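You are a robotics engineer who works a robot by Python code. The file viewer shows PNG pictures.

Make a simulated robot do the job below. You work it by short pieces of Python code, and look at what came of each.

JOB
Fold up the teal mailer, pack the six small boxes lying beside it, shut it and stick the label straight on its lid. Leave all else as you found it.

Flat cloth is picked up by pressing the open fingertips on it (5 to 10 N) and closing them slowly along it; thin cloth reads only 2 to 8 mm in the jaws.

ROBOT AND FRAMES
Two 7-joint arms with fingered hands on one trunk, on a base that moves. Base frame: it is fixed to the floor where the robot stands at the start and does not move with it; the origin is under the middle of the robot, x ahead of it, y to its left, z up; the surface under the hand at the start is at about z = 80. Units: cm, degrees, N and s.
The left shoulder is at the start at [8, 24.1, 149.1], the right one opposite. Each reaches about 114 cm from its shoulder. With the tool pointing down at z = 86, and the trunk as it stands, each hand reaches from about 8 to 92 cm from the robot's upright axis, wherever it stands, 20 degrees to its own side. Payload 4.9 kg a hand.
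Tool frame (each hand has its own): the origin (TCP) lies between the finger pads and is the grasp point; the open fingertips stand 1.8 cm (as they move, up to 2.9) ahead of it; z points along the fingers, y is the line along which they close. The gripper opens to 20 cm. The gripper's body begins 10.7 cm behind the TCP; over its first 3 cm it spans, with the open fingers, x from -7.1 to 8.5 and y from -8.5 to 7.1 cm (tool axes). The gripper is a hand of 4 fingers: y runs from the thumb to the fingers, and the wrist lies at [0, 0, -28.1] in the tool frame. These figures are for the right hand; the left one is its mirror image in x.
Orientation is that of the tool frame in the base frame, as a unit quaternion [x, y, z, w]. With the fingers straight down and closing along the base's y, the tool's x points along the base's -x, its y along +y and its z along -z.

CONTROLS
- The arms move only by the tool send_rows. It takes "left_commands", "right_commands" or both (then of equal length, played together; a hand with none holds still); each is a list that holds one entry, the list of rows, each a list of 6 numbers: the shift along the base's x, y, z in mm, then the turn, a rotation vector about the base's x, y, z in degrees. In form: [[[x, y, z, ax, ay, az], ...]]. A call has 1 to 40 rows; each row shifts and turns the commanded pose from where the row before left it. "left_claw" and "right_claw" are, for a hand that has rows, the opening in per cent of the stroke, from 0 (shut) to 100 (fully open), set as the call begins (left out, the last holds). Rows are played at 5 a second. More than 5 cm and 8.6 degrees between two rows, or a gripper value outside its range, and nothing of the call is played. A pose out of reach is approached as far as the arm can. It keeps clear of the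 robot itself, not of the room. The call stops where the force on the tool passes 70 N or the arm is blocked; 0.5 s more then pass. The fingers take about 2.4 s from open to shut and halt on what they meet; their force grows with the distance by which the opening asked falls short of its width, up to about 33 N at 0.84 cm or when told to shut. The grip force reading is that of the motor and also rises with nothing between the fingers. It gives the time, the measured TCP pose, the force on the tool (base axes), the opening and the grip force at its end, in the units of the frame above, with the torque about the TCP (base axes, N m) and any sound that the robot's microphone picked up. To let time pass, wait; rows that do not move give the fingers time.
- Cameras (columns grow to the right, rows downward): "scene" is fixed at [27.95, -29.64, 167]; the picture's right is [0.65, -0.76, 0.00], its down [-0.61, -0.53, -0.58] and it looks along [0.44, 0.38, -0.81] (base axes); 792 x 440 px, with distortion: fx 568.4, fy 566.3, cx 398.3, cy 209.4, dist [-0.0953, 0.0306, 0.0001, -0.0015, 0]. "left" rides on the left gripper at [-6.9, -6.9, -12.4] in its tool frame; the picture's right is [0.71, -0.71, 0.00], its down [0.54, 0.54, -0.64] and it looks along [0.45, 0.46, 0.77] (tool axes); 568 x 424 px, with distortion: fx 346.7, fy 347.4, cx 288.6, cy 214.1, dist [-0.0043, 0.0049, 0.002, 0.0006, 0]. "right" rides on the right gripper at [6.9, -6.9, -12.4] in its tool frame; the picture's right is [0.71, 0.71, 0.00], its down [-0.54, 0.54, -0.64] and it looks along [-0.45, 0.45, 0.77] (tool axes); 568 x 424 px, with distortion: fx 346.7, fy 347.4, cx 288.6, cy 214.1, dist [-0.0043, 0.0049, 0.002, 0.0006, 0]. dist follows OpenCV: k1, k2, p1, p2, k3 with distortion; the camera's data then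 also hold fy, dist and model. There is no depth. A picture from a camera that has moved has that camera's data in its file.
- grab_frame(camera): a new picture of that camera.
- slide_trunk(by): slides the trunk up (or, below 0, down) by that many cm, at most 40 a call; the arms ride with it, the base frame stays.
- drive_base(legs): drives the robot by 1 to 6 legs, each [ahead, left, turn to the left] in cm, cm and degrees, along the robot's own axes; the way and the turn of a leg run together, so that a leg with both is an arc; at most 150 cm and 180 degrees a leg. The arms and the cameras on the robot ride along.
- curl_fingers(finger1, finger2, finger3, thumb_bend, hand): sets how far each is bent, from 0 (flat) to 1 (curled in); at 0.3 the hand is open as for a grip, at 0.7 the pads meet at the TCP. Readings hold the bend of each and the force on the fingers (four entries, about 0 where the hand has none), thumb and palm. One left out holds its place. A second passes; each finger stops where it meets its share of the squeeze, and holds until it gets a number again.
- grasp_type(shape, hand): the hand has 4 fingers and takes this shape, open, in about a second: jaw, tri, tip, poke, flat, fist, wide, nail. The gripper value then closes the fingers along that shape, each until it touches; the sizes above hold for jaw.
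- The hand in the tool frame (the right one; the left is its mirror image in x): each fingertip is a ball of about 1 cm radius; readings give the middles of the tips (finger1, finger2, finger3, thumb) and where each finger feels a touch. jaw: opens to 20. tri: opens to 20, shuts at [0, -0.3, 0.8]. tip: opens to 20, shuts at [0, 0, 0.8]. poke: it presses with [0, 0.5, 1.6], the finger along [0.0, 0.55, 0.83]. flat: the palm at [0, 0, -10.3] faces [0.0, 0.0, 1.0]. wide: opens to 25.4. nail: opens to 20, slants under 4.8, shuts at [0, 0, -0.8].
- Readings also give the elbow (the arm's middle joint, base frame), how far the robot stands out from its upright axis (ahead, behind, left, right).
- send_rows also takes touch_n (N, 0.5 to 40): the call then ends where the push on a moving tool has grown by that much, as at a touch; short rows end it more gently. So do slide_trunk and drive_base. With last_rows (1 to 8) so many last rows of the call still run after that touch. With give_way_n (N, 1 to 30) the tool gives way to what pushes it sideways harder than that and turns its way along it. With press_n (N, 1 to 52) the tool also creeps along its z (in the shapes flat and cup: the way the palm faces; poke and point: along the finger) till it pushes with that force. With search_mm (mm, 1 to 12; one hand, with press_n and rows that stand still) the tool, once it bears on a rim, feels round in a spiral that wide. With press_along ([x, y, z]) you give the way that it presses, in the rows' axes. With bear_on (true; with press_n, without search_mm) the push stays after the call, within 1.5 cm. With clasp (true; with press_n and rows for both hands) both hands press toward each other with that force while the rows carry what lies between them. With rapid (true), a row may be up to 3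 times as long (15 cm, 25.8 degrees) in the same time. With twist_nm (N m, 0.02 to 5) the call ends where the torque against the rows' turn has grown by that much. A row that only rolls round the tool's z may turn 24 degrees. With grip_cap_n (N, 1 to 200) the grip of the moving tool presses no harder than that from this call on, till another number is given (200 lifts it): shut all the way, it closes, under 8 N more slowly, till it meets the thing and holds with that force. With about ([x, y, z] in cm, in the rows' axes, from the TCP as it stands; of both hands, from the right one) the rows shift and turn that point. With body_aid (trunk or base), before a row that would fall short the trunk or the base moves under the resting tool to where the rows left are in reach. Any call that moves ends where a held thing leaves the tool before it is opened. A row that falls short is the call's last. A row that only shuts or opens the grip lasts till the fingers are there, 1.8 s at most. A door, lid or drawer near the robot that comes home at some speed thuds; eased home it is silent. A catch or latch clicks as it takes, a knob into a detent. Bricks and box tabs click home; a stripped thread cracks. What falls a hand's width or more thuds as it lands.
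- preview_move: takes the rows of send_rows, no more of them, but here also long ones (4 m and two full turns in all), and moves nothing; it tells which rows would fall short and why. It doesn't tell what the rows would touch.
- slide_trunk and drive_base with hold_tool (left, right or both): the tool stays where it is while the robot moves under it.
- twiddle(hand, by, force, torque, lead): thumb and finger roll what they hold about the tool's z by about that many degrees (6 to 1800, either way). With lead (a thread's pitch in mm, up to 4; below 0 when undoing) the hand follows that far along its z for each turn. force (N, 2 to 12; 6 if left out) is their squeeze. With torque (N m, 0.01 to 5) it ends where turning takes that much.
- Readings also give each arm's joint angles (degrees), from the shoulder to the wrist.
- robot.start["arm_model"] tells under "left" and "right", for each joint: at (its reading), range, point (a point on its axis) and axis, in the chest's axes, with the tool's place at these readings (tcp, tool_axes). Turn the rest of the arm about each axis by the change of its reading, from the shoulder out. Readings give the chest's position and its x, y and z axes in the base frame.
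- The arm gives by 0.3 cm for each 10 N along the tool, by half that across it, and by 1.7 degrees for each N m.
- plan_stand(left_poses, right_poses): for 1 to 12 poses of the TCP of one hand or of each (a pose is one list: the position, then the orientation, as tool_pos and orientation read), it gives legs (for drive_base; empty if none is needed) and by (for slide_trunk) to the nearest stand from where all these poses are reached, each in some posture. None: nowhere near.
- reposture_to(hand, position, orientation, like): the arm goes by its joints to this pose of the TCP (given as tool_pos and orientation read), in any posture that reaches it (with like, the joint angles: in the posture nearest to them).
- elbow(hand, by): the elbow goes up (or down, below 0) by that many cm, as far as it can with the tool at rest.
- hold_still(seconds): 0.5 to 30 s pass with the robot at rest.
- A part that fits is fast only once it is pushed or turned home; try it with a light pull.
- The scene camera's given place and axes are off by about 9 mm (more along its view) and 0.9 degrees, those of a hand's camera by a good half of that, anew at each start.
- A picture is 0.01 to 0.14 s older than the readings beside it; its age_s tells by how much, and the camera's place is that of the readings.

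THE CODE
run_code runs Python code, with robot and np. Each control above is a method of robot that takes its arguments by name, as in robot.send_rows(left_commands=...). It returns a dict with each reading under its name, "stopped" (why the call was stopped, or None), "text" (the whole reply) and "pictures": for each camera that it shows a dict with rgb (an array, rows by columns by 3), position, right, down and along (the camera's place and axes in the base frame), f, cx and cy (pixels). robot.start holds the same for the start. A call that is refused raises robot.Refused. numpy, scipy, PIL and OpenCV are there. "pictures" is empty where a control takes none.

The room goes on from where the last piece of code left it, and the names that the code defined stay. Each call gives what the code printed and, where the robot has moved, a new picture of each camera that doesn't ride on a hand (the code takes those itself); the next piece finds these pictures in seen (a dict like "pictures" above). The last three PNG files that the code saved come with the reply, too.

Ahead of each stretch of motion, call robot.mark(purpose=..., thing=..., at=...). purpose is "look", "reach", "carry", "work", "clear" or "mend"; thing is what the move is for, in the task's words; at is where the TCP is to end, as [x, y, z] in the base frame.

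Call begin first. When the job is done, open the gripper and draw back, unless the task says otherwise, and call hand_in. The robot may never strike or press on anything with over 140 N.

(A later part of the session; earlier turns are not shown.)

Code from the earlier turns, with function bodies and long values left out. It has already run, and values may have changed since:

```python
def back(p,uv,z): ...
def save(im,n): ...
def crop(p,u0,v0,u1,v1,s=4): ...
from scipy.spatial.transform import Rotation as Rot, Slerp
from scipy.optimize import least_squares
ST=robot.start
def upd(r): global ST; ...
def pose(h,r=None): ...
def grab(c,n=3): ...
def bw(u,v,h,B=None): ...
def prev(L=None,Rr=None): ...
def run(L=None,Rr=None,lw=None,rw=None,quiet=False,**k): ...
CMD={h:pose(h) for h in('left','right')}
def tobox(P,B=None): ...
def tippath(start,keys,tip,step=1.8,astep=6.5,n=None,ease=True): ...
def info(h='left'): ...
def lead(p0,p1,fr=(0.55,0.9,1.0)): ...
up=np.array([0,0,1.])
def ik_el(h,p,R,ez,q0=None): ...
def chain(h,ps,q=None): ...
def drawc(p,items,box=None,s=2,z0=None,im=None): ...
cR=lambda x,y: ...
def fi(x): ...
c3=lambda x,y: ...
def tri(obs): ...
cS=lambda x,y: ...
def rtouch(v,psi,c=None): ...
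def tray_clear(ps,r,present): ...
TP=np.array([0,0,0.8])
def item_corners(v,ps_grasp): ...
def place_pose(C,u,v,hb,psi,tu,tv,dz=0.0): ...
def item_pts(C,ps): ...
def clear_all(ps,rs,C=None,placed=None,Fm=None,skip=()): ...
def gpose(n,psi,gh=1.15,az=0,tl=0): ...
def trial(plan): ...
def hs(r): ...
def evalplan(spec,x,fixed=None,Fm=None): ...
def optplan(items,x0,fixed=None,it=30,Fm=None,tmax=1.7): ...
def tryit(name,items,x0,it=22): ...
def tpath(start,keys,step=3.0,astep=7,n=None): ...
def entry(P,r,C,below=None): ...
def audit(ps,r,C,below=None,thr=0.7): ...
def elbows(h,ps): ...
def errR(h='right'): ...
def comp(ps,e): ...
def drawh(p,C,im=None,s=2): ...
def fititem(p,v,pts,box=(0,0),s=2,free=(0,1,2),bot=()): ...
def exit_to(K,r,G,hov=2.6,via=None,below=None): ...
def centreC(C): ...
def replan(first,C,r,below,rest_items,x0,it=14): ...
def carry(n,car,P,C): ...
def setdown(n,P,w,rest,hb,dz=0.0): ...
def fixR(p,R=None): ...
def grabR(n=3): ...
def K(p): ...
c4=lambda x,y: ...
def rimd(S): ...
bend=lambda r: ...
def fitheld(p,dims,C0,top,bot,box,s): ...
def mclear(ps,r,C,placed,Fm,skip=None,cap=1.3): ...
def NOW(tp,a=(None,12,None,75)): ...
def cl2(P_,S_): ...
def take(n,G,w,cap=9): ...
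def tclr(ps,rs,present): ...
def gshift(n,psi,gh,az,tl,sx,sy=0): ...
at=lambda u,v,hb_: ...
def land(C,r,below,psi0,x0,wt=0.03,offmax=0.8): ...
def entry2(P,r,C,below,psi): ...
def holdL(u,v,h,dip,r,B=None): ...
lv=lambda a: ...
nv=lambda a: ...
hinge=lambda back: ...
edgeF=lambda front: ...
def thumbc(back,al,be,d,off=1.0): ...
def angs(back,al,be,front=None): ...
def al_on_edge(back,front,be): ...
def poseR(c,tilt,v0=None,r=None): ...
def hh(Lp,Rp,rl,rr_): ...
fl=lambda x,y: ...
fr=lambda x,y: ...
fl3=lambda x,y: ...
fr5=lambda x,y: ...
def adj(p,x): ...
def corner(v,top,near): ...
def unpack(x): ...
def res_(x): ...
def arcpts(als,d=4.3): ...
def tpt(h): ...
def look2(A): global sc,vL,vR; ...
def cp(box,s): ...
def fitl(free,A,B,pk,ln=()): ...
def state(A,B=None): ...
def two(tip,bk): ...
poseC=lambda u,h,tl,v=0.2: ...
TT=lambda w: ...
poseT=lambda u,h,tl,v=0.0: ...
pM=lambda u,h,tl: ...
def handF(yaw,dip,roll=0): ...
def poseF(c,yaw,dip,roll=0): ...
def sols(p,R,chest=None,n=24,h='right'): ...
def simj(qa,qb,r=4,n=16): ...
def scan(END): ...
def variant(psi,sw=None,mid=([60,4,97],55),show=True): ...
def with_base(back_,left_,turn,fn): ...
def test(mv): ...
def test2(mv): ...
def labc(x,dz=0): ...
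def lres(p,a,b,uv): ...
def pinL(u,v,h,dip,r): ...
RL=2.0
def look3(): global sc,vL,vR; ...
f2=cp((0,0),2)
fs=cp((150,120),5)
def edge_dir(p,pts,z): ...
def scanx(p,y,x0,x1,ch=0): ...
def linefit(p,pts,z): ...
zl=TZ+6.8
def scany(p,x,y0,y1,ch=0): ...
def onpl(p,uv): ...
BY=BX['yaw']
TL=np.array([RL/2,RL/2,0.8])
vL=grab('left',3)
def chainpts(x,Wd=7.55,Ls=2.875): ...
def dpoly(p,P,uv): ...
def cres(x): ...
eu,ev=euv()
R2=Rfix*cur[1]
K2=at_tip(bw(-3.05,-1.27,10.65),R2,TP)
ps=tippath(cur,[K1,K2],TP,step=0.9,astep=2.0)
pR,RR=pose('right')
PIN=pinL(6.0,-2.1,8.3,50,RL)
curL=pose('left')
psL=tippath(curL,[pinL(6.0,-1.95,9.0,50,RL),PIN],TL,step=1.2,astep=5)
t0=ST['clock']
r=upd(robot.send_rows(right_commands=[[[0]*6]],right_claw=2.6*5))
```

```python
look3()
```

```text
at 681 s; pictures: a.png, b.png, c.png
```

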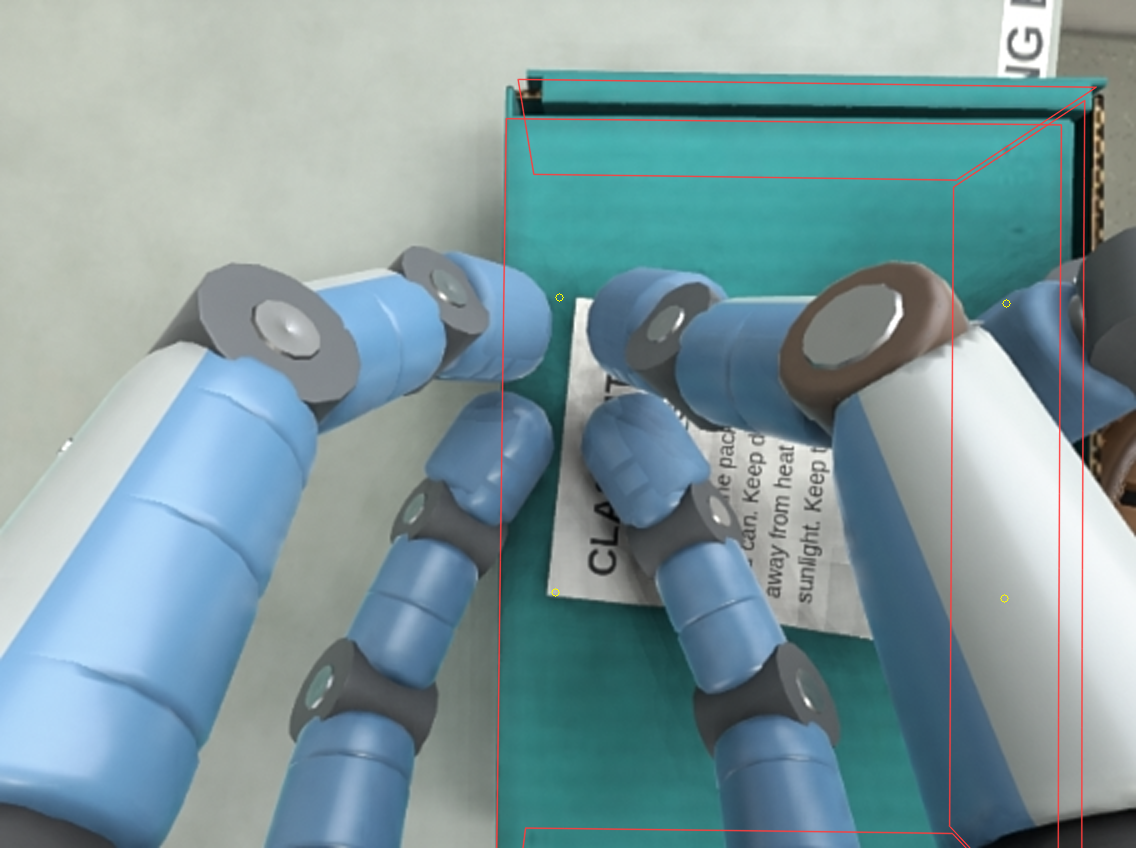

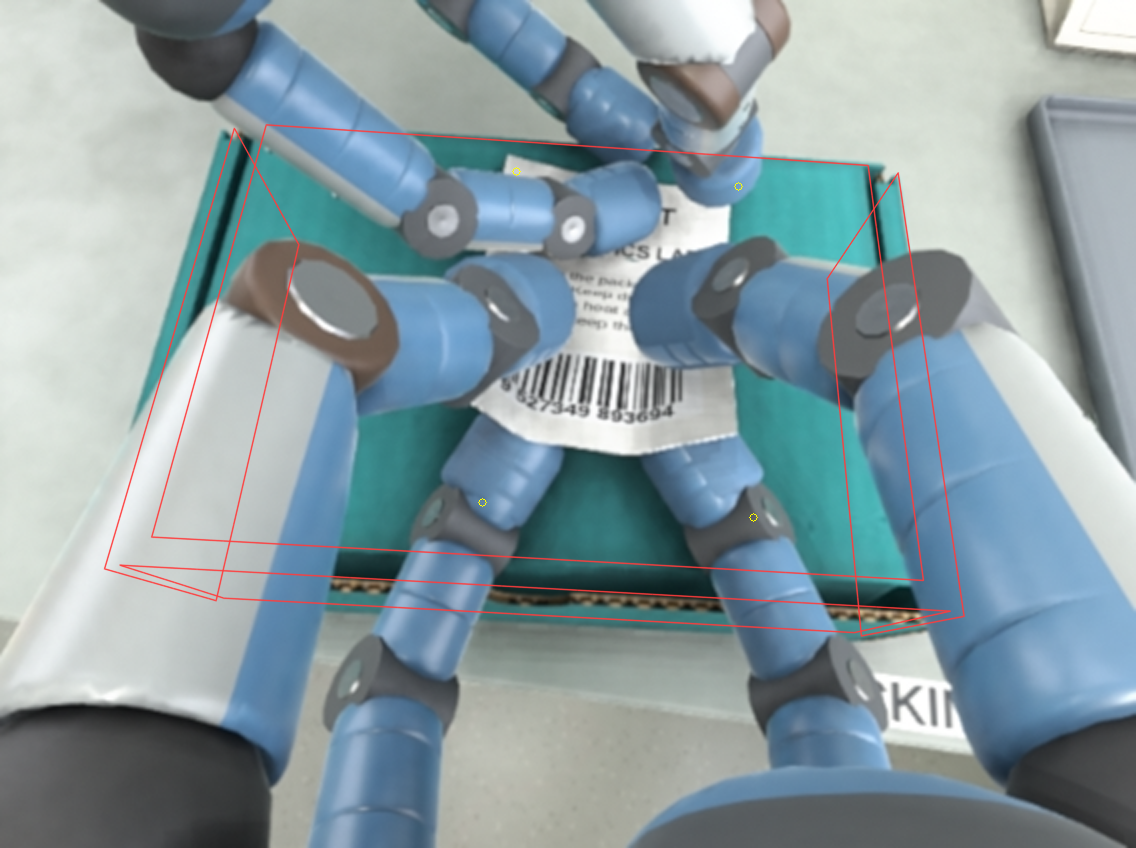

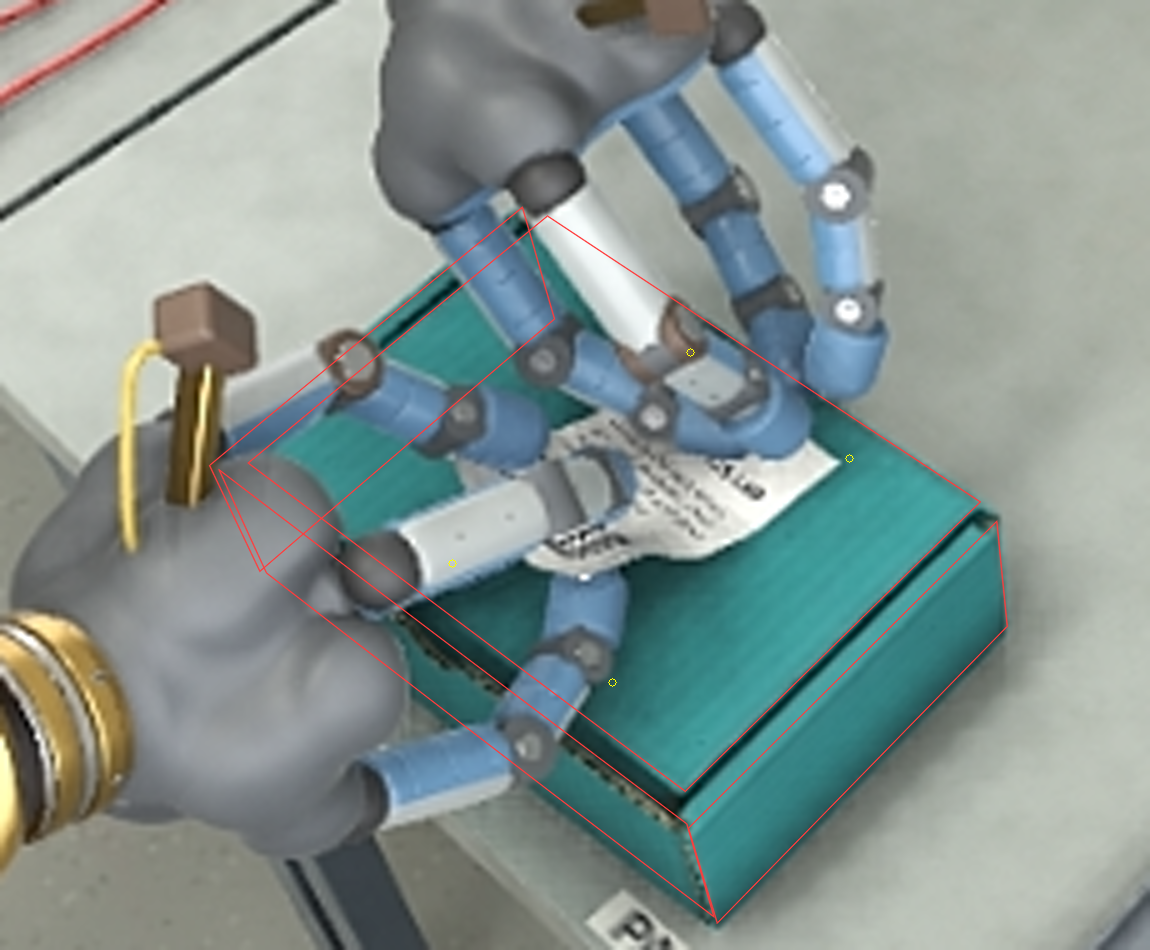

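```python
vR=grabR(8); sc=grab('scene',10)
save(crop(vR,205,70,405,245,6),'a.png'); save(crop(sc,230,185,330,260,12),'b.png'); save(crop(vL,260,130,470,340,5),'c.png')
print(r['text'])
```

```text
clock: 680.9
left_tool_pos: [62.79, 21.2, 89.54]
left_orientation: [0.328, 0.88, -0.313, 0.143]
left_wrist_force: [-1.0, -1.3, 12.8]
left_mean force: [-1.12, -0.64, 14.29]
left_still pressing with: 12
left_wrist_torque: [0.07, 0.16, -0.02]
left_grip_width: 1.92
left_grasp_force: 0.1
left_shape: jaw
left_bend: [0.66, 0.65, 0.66, 0.66]
left_finger forces: [0.1, 3.3, 9.7, 0.1, 0.0, 0.1]
left_fingertips: [[-1.99, -0.07, 0.72], [0.1, 2.07, 0.87], [1.98, 0.15, 0.88], [0.04, -2.0, 0.83]]
left_touch: [-, [0.63, 2.48, 1.63], [2.67, 0.66, 1.42], -]
left_joint angles: [15.1, 65.0, -104.3, 56.9, 114.6, -38.2, 71.7]
left_elbow: [33.58, 64.24, 129.4]
right_tool_pos: [52.8, 21.96, 91.0]
right_orientation: [0.817, -0.271, 0.466, -0.203]
right_wrist_force: [0.4, 0.5, 1.1]
right_mean force: [1.51, -0.34, -1.19]
right_wrist_torque: [-0.02, 0.02, 0.06]
right_grip_width: 2.91
right_grasp_force: 0.1
right_shape: jaw
right_bend: [0.65, 0.63, 0.63, 0.65]
right_finger forces: [0.0, 0.0, 0.0, 0.0, 0.0, 0.1]
right_fingertips: [[2.24, 0.13, 0.8], [0.01, 2.79, 0.81], [-2.76, -0.05, 0.84], [-0.06, -2.33, 0.81]]
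right_joint angles: [82.6, -44.6, -52.4, 108.3, 23.0, -39.9, 61.1]
right_elbow: [-6.82, 39.45, 115.4]
right joints allow a turn about the tool's z of: [150.0, -320.0]
trunk travel left (down, up): [-50.9, 33.1]
robot x, y, heading: [-14.37, 33.58, 0.0]
stands out: [83.7, 30.0, 39.2, 33.8]
chest position: [-13.69, 33.82, 149.21]
chest axes: [[1.0, -0.0017, -0.0029], [0.0017, 1.0, -0.0009], [0.0029, 0.0009, 1.0]]
stops so far: 1
at 681 s; pictures: a.png, b.png, c.png
```

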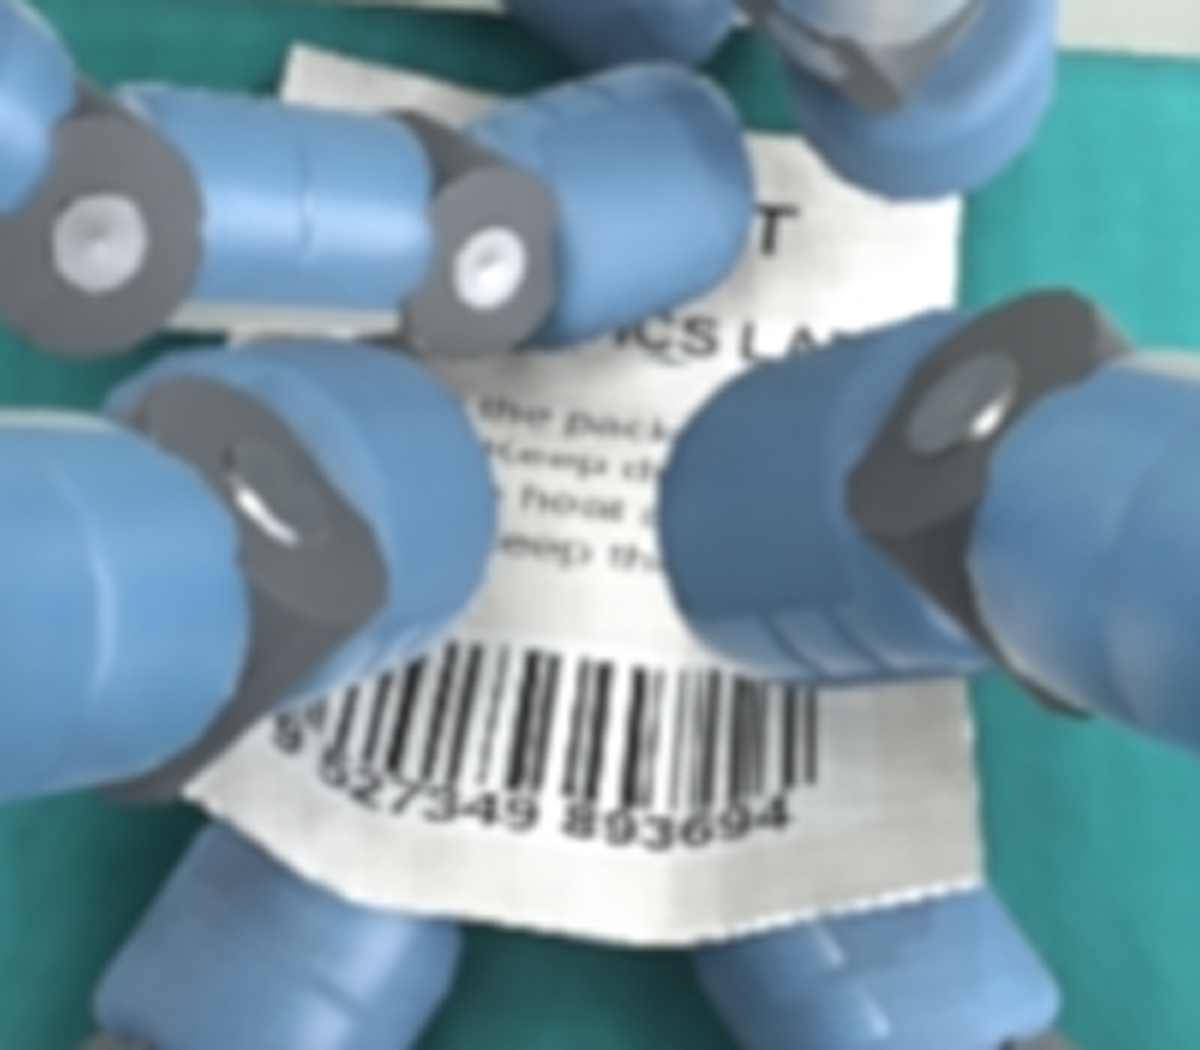

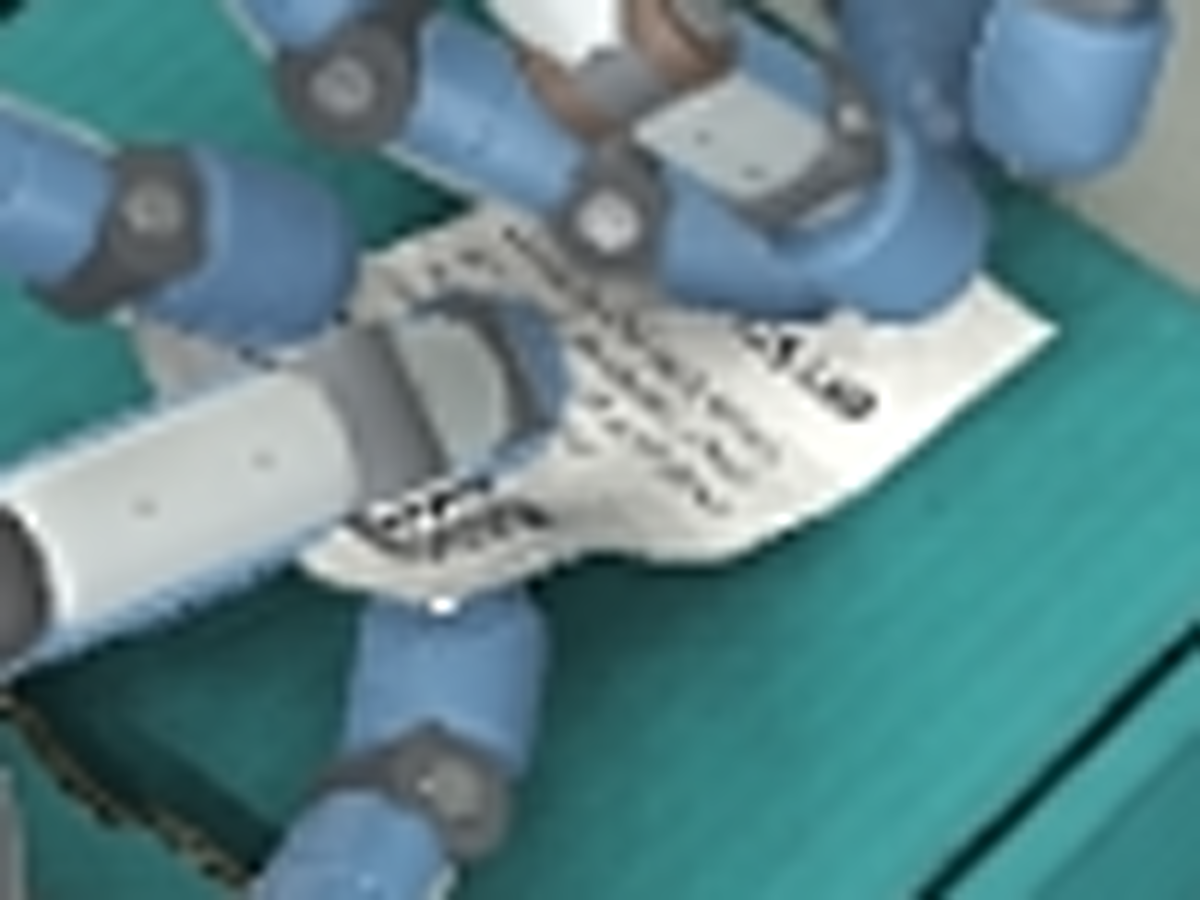

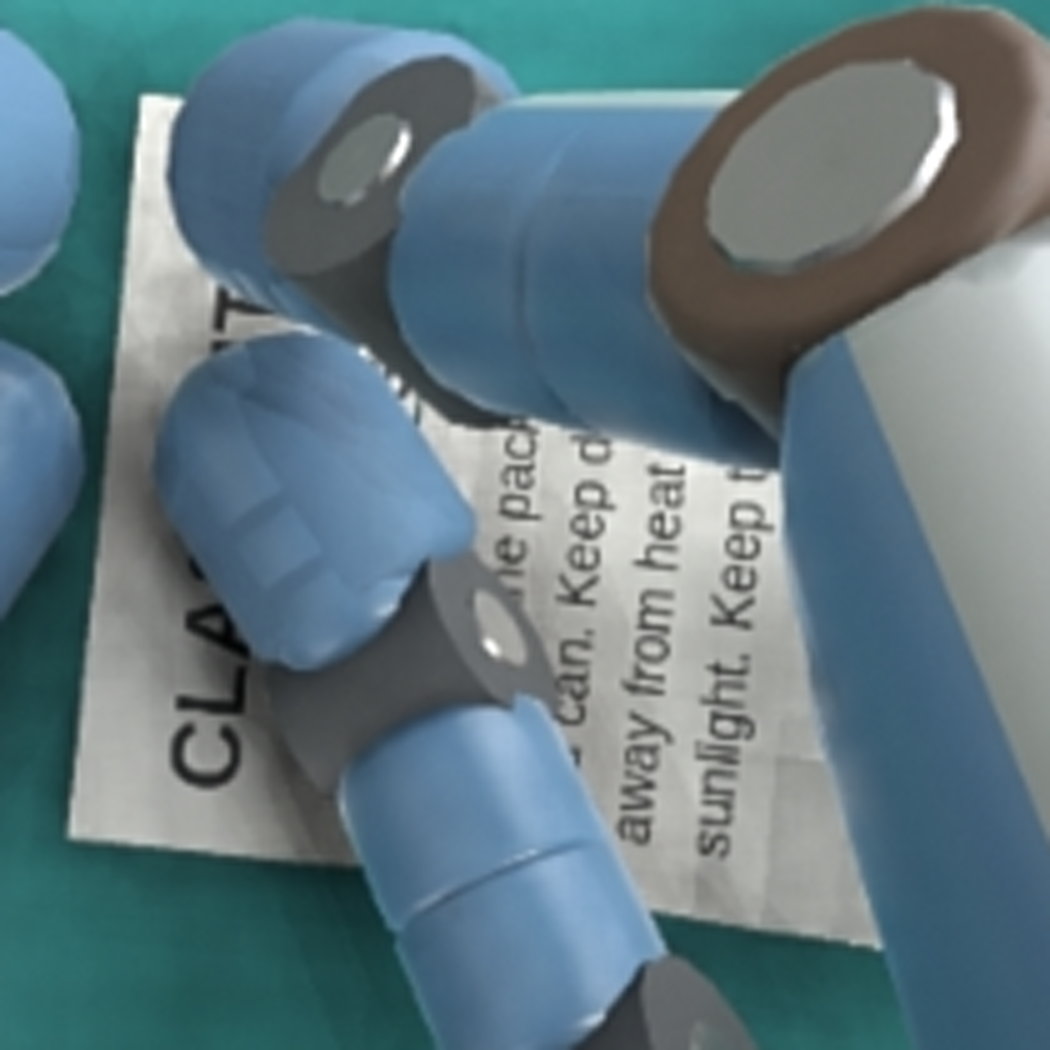

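```python
def faredge(rng):
    return linefit(vL,[scanx(vL,y,*rng) for y in list(range(152,158,2))+list(range(188,200,3))+list(range(246,294,4))],zl)
print('label far edge',faredge((268,292)),'lid',linefit(vL,[scanx(vL,y,243,258) for y in list(range(66,124,6))+list(range(290,415,10))],zl))
print('corners L',tobox(back(vL,np.array([cp((260,130),5)(140,95),cp((260,130),5)(68,838)]),zl)).round(2))
curL=pose('left'); CMD['left']=curL
psL=lead(curL,(curL[0]+up*1.2-eu*0.5,curL[1]),(0.35,0.8,1.0))
robot.mark(purpose='mend',thing='label (free it to square it)',at=[round(float(x),1) for x in psL[-1][0]])
r=run(psL,None,quiet=True); info('left'); info('right'); print(ST['right_fingertips'])
look3()
```

```text
label far edge (array([ 6.29, -1.43,  6.8 ]), np.float64(-5.01), np.float64(0.005)) lid (array([ 7.81, -1.22,  6.8 ]), np.float64(0.02), np.float64(0.007))
corners L [[ 5.92 -5.81  6.8 ]
 [ 6.57  1.8   6.8 ]]
682.7 stop None w 1.99 F [-1.1, 0.7, 0.1] ff [0.0, 0.0, 0.0, 0.1, 0.0, 0.0] tips [[6.99, -4.22, 10.47], [7.07, -2.04, 8.52], [4.14, -2.01, 8.53], [4.19, -4.25, 10.34]] | other [-0.6, 0.6, 0.4] [0.0, 0.2, 0.0, 0.1, 0.1, 0.1]
682.7 stop None w 2.56 F [-0.6, 0.6, 0.4] ff [0.0, 0.2, 0.0, 0.1, 0.1, 0.1] tips [[-2.25, -2.83, 11.92], [-3.82, -2.9, 9.16], [-3.92, 0.23, 9.01], [-2.36, 0.54, 11.86]] | other [-1.1, 0.7, 0.1] [0.0, 0.0, 0.0, 0.1, 0.0, 0.0]
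[[2.24, 0.13, 0.8], [-0.1, 2.28, 0.77], [-2.3, 0.05, 0.82], [-0.06, -2.33, 0.81]]
at 683 s; pictures: scene, a.png, b.png, c.png
```

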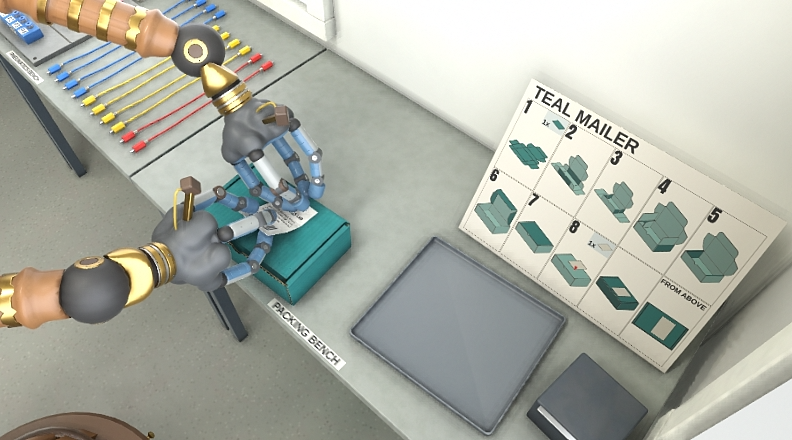

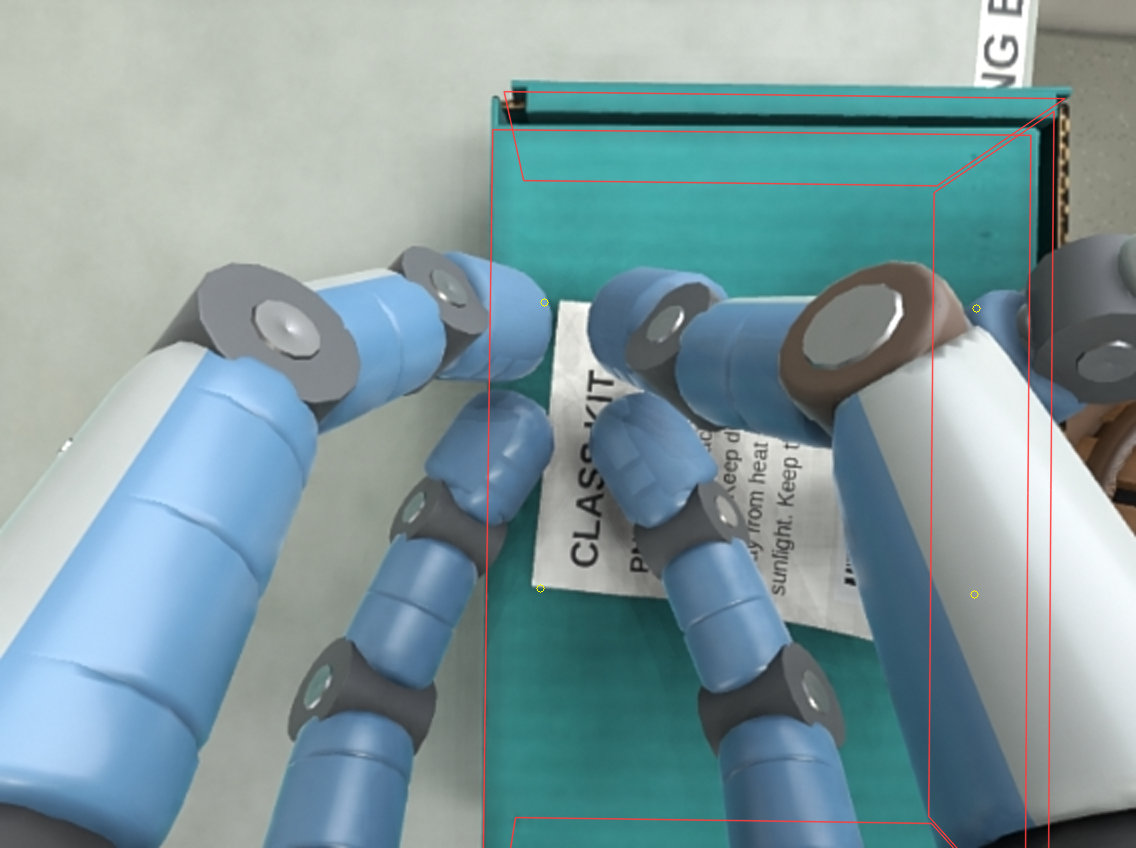

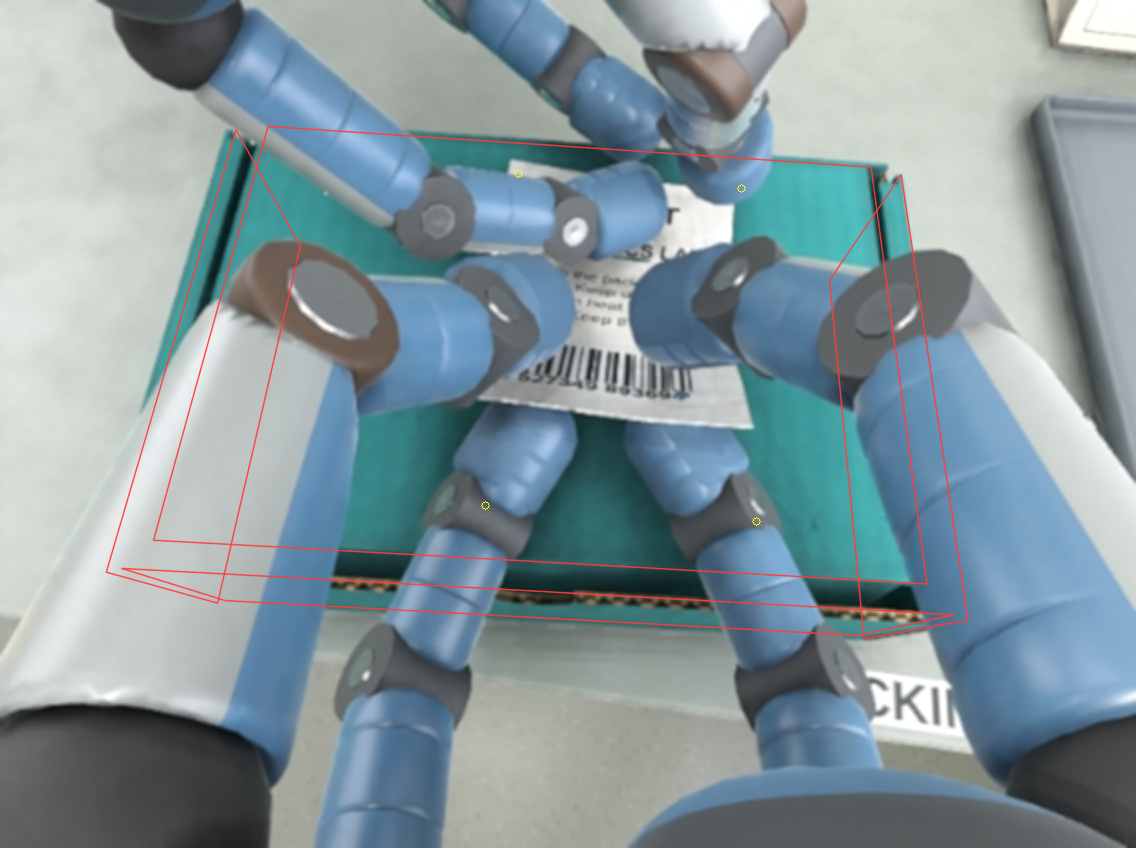

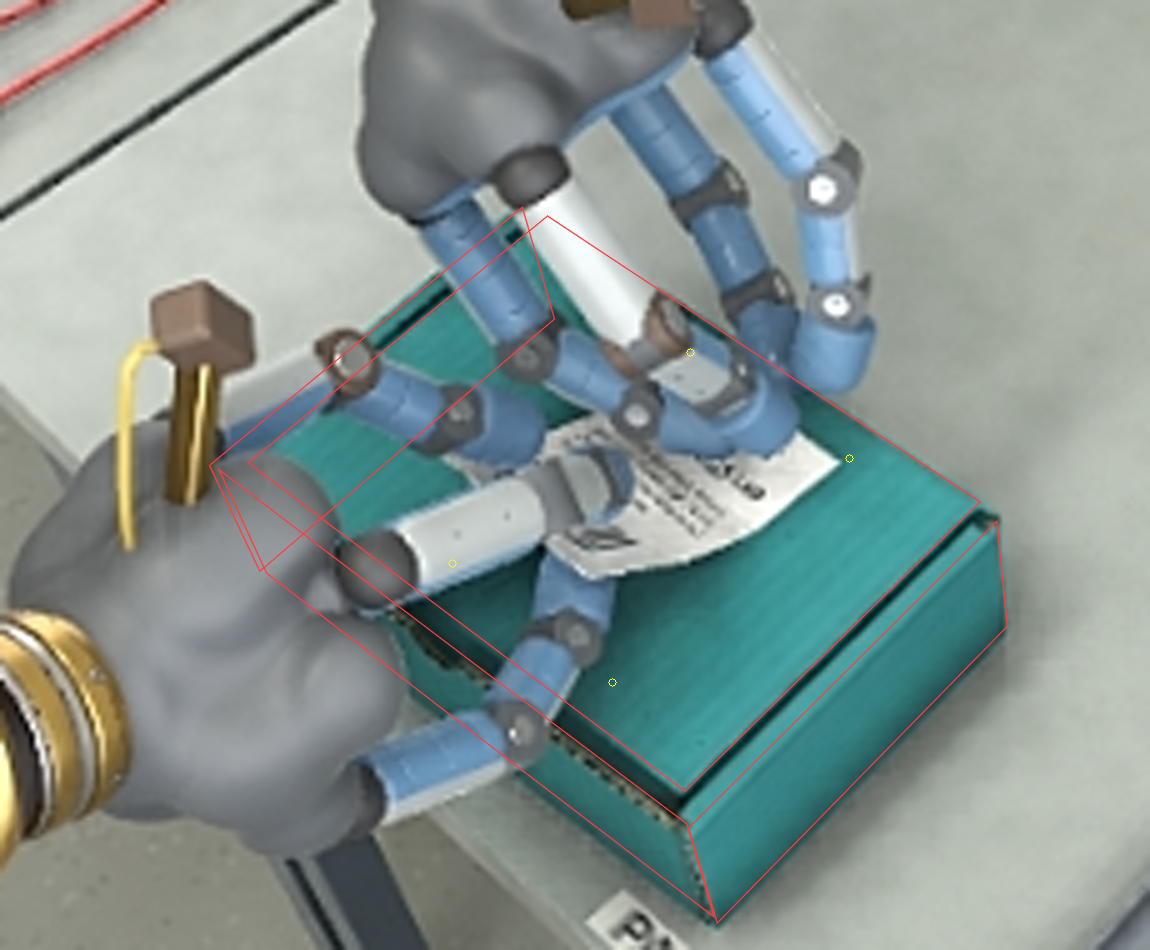

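```python
print('label far edge',linefit(vL,[scanx(vL,y,262,286) for y in list(range(153,159,2))+list(range(186,196,3))+list(range(246,290,4))],zl))
cur=CMD['right']; piv=bw(4.3,-2.0,6.8)
def swing(P,a): Q=Rot.from_rotvec(up*np.radians(a)); return (piv+Q.apply(P[0]-piv),Q*P[1])
ps=[swing(cur,a) for a in (0.8,2.2,3.7,4.8,5.3)]
pv=prev(None,ps)
robot.mark(purpose='mend',thing='label (turn it square)',at=[round(float(x),1) for x in ps[-1][0]])
p_before=pose('right')
r=run(None,ps,quiet=True); info('right'); print(tobox(pose('right')[0])-tobox(p_before[0]),np.degrees((pose('right')[1]*p_before[1].inv()).as_rotvec()))
look3()
print('label far edge',linefit(vL,[scanx(vL,y,262,286) for y in list(range(153,159,2))+list(range(186,196,3))+list(range(246,290,4))],zl))
```

```text
label far edge (array([ 6.3 , -1.59,  6.8 ]), np.float64(-4.88), np.float64(0.007))
every row is in reach
right fingertips at the last pose, as now bent (base frame): [[54.6, 19.9, 92.0], [53.2, 19.5, 89.3], [52.5, 22.6, 89.1], [54.0, 23.1, 92.0]]
684.1 stop None w 2.56 F [0.6, -0.4, -0.8] ff [0.0, 0.0, 0.0, 0.0, 0.1, 0.0] tips [[-2.11, -3.45, 11.97], [-3.65, -3.67, 9.2], [-4.04, -0.57, 9.04], [-2.53, -0.11, 11.9]] | other [-0.5, 1.0, -0.1] [0.0, 0.0, 0.0, 0.1, 0.1, 0.0]
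[ 0.01 -0.77  0.04] [-0.02 -0.25  5.36]
label far edge (array([ 6.31, -1.58,  6.8 ]), np.float64(-4.89), np.float64(0.005))
at 684 s; pictures: scene, a.png, b.png, c.png
```

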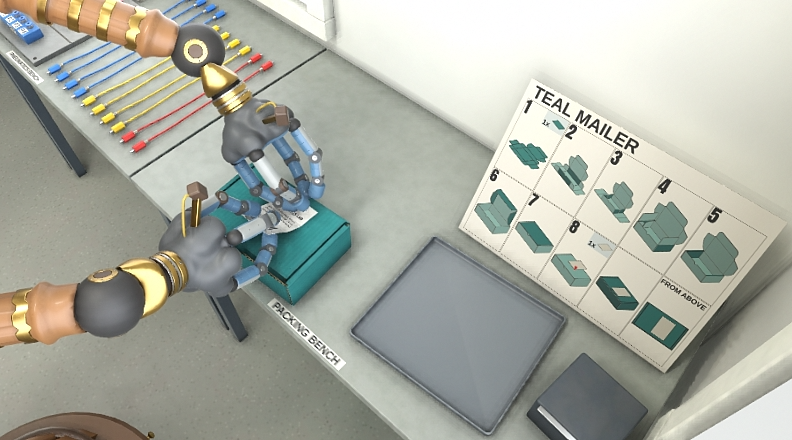

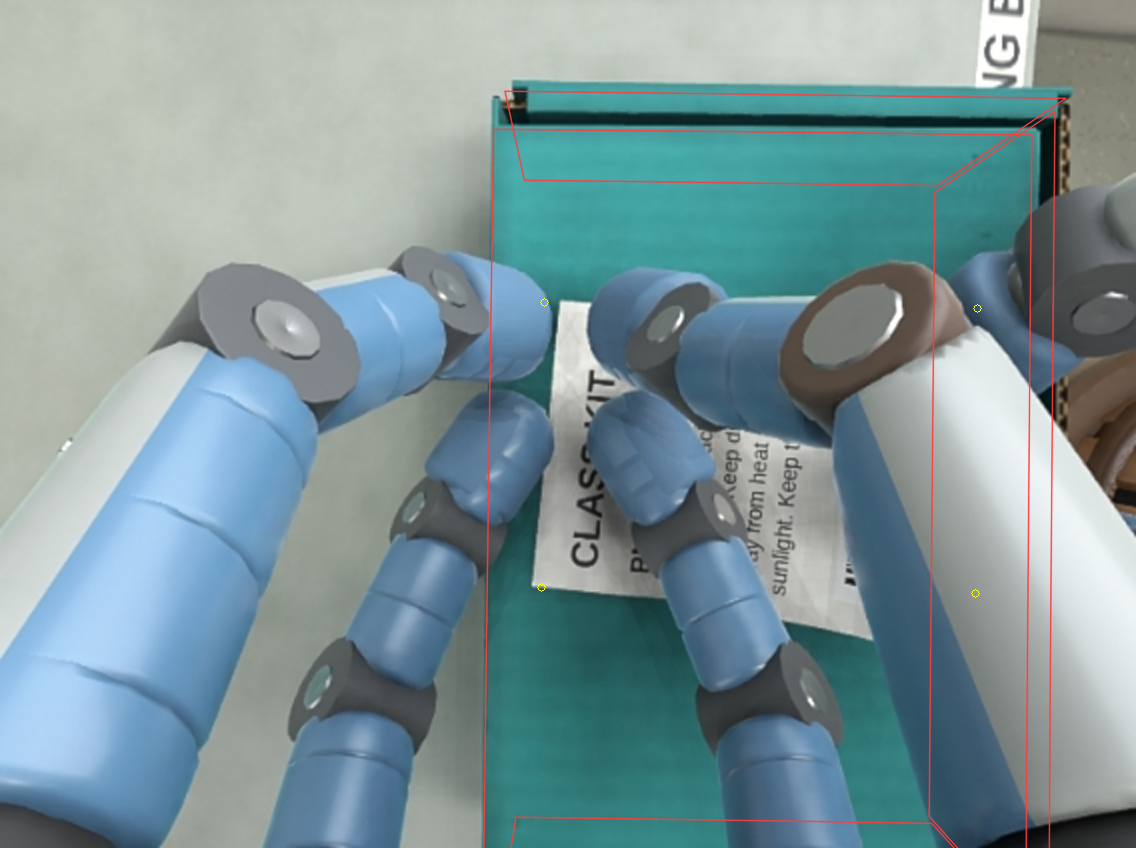

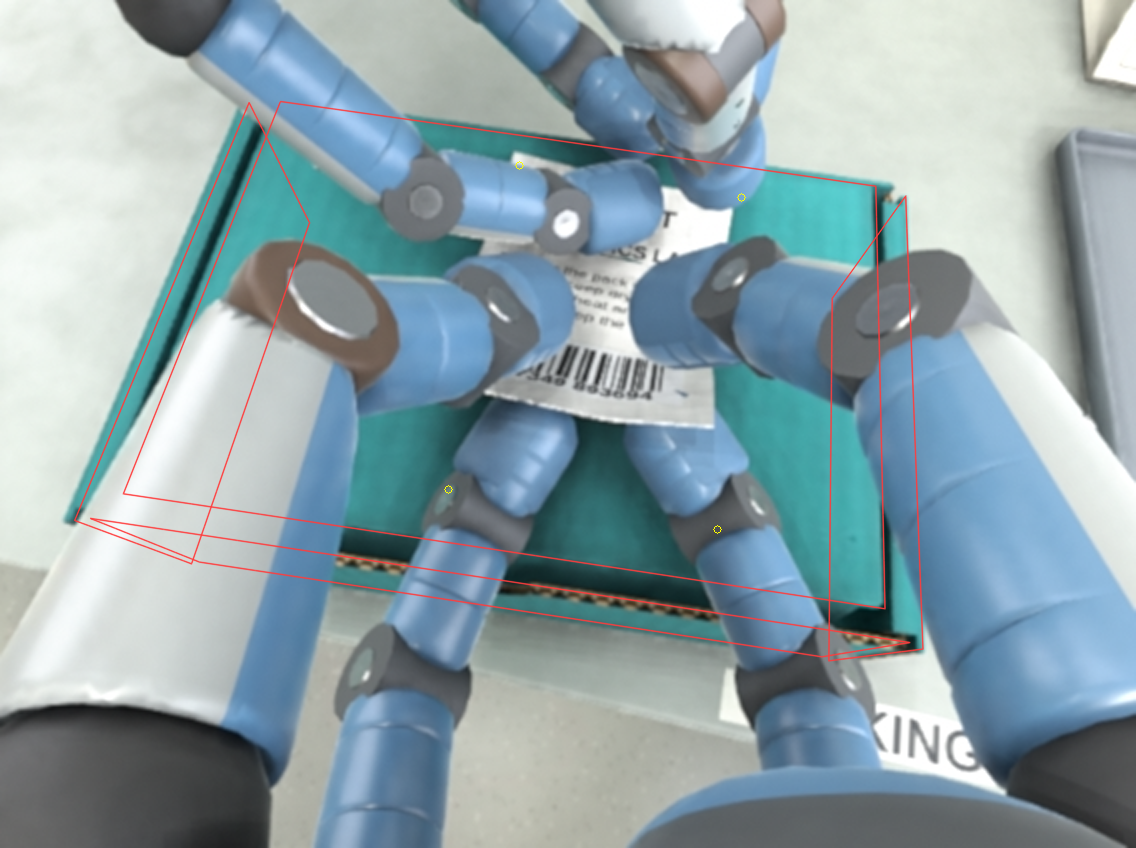

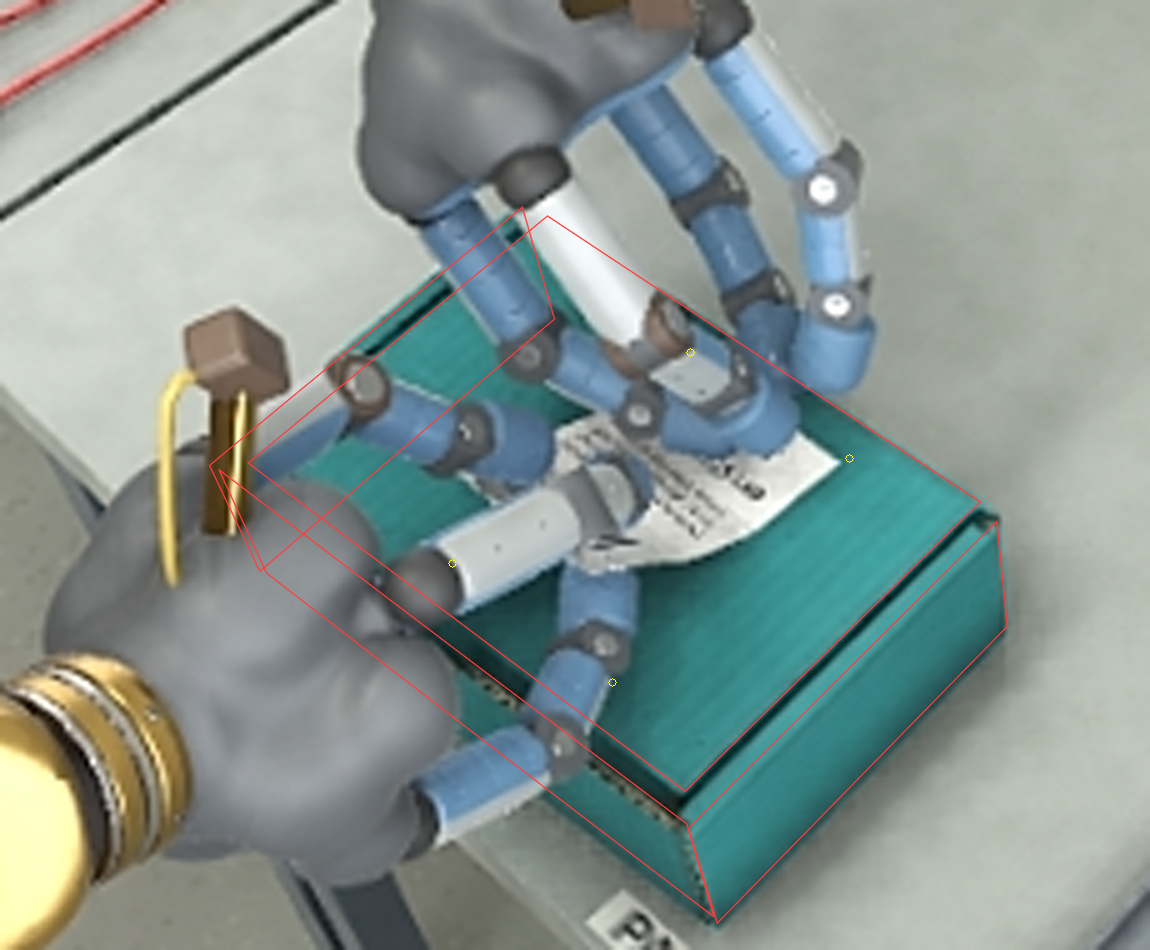

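```python
vR=grabR(6); sc=grab('scene',10); vL=grab('left',4)
save(crop(vR,205,70,405,245,6),'a.png'); save(crop(sc,230,185,330,260,12),'b.png')
ca=cp((205,70),6); cb=cp((230,185),12)
PK=[(vL,0,0,f2(533,585)),(vL,0,1,f2(560,301)),(sc,0,1,fs(839,462)),(vR,4,1,f2(714,427))]
ED=[(vL,0,np.array(scany(vL,x,288,304,0))) for x in range(270,330,8)]+[(vL,0,np.array(scany(vL,x,305,324,0))) for x in range(398,432,6)]
ED+=[(sc,1,fs(*q)) for q in [(800,495),(762,526),(725,548),(690,563),(650,568)]]
ED+=[(vR,1,f2(714,380)),(vR,1,f2(733,225))]
FE=[]; NE=[(vR,f2(486,396)),(vR,f2(570,415)),(vR,f2(640,424))]
s_=least_squares(cres,[6.3,-2,6.85,-5,0,2,15,30,30],loss='soft_l1'); xl=s_.x; print(xl.round(2),s_.fun.round(1)); print(tobox(chainpts(xl)).round(2).tolist())
pR,RR=pose('right'); print('TP',tobox(pR+RR.apply(TP)),'axes',(Rot.from_euler('z',-BY,degrees=True)*RR).apply([[0,0,1],[.707,.707,0]]).round(3))
```

```text
[ 6.25 -2.01  6.8  -4.36 -4.21  2.07  6.48 31.64 44.85] [ 0.7  0.2 -0.7  0.8 -0.  -0.6 -0.3  5.8 -0.1 -0.1 -0.2 -0.3 -0.3 -0.2 -0.1  0.  -0.4 -0.2 -0.   0.   0.2  0.3  0.5  0.8  0.4  0.4 -0.3 -0.1 -0.9 -0.5 -1.9  0.3  0.2  1.3  0.7]
[[[6.53, 1.74, 6.53], [5.96, -5.76, 7.08]], [[3.67, 1.97, 6.63], [3.1, -5.54, 7.18]], [[0.82, 2.21, 6.95], [0.25, -5.3, 7.51]], [[-1.61, 2.51, 8.46], [-2.18, -5.0, 9.01]], [[-3.63, 2.81, 10.48], [-4.2, -4.7, 11.03]]]
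TP [-3.05 -1.96 10.58] axes [[ 0.87  0.1  -0.48]
 [ 0.14 -0.99  0.05]]
at 684 s; pictures: a.png, b.png
```

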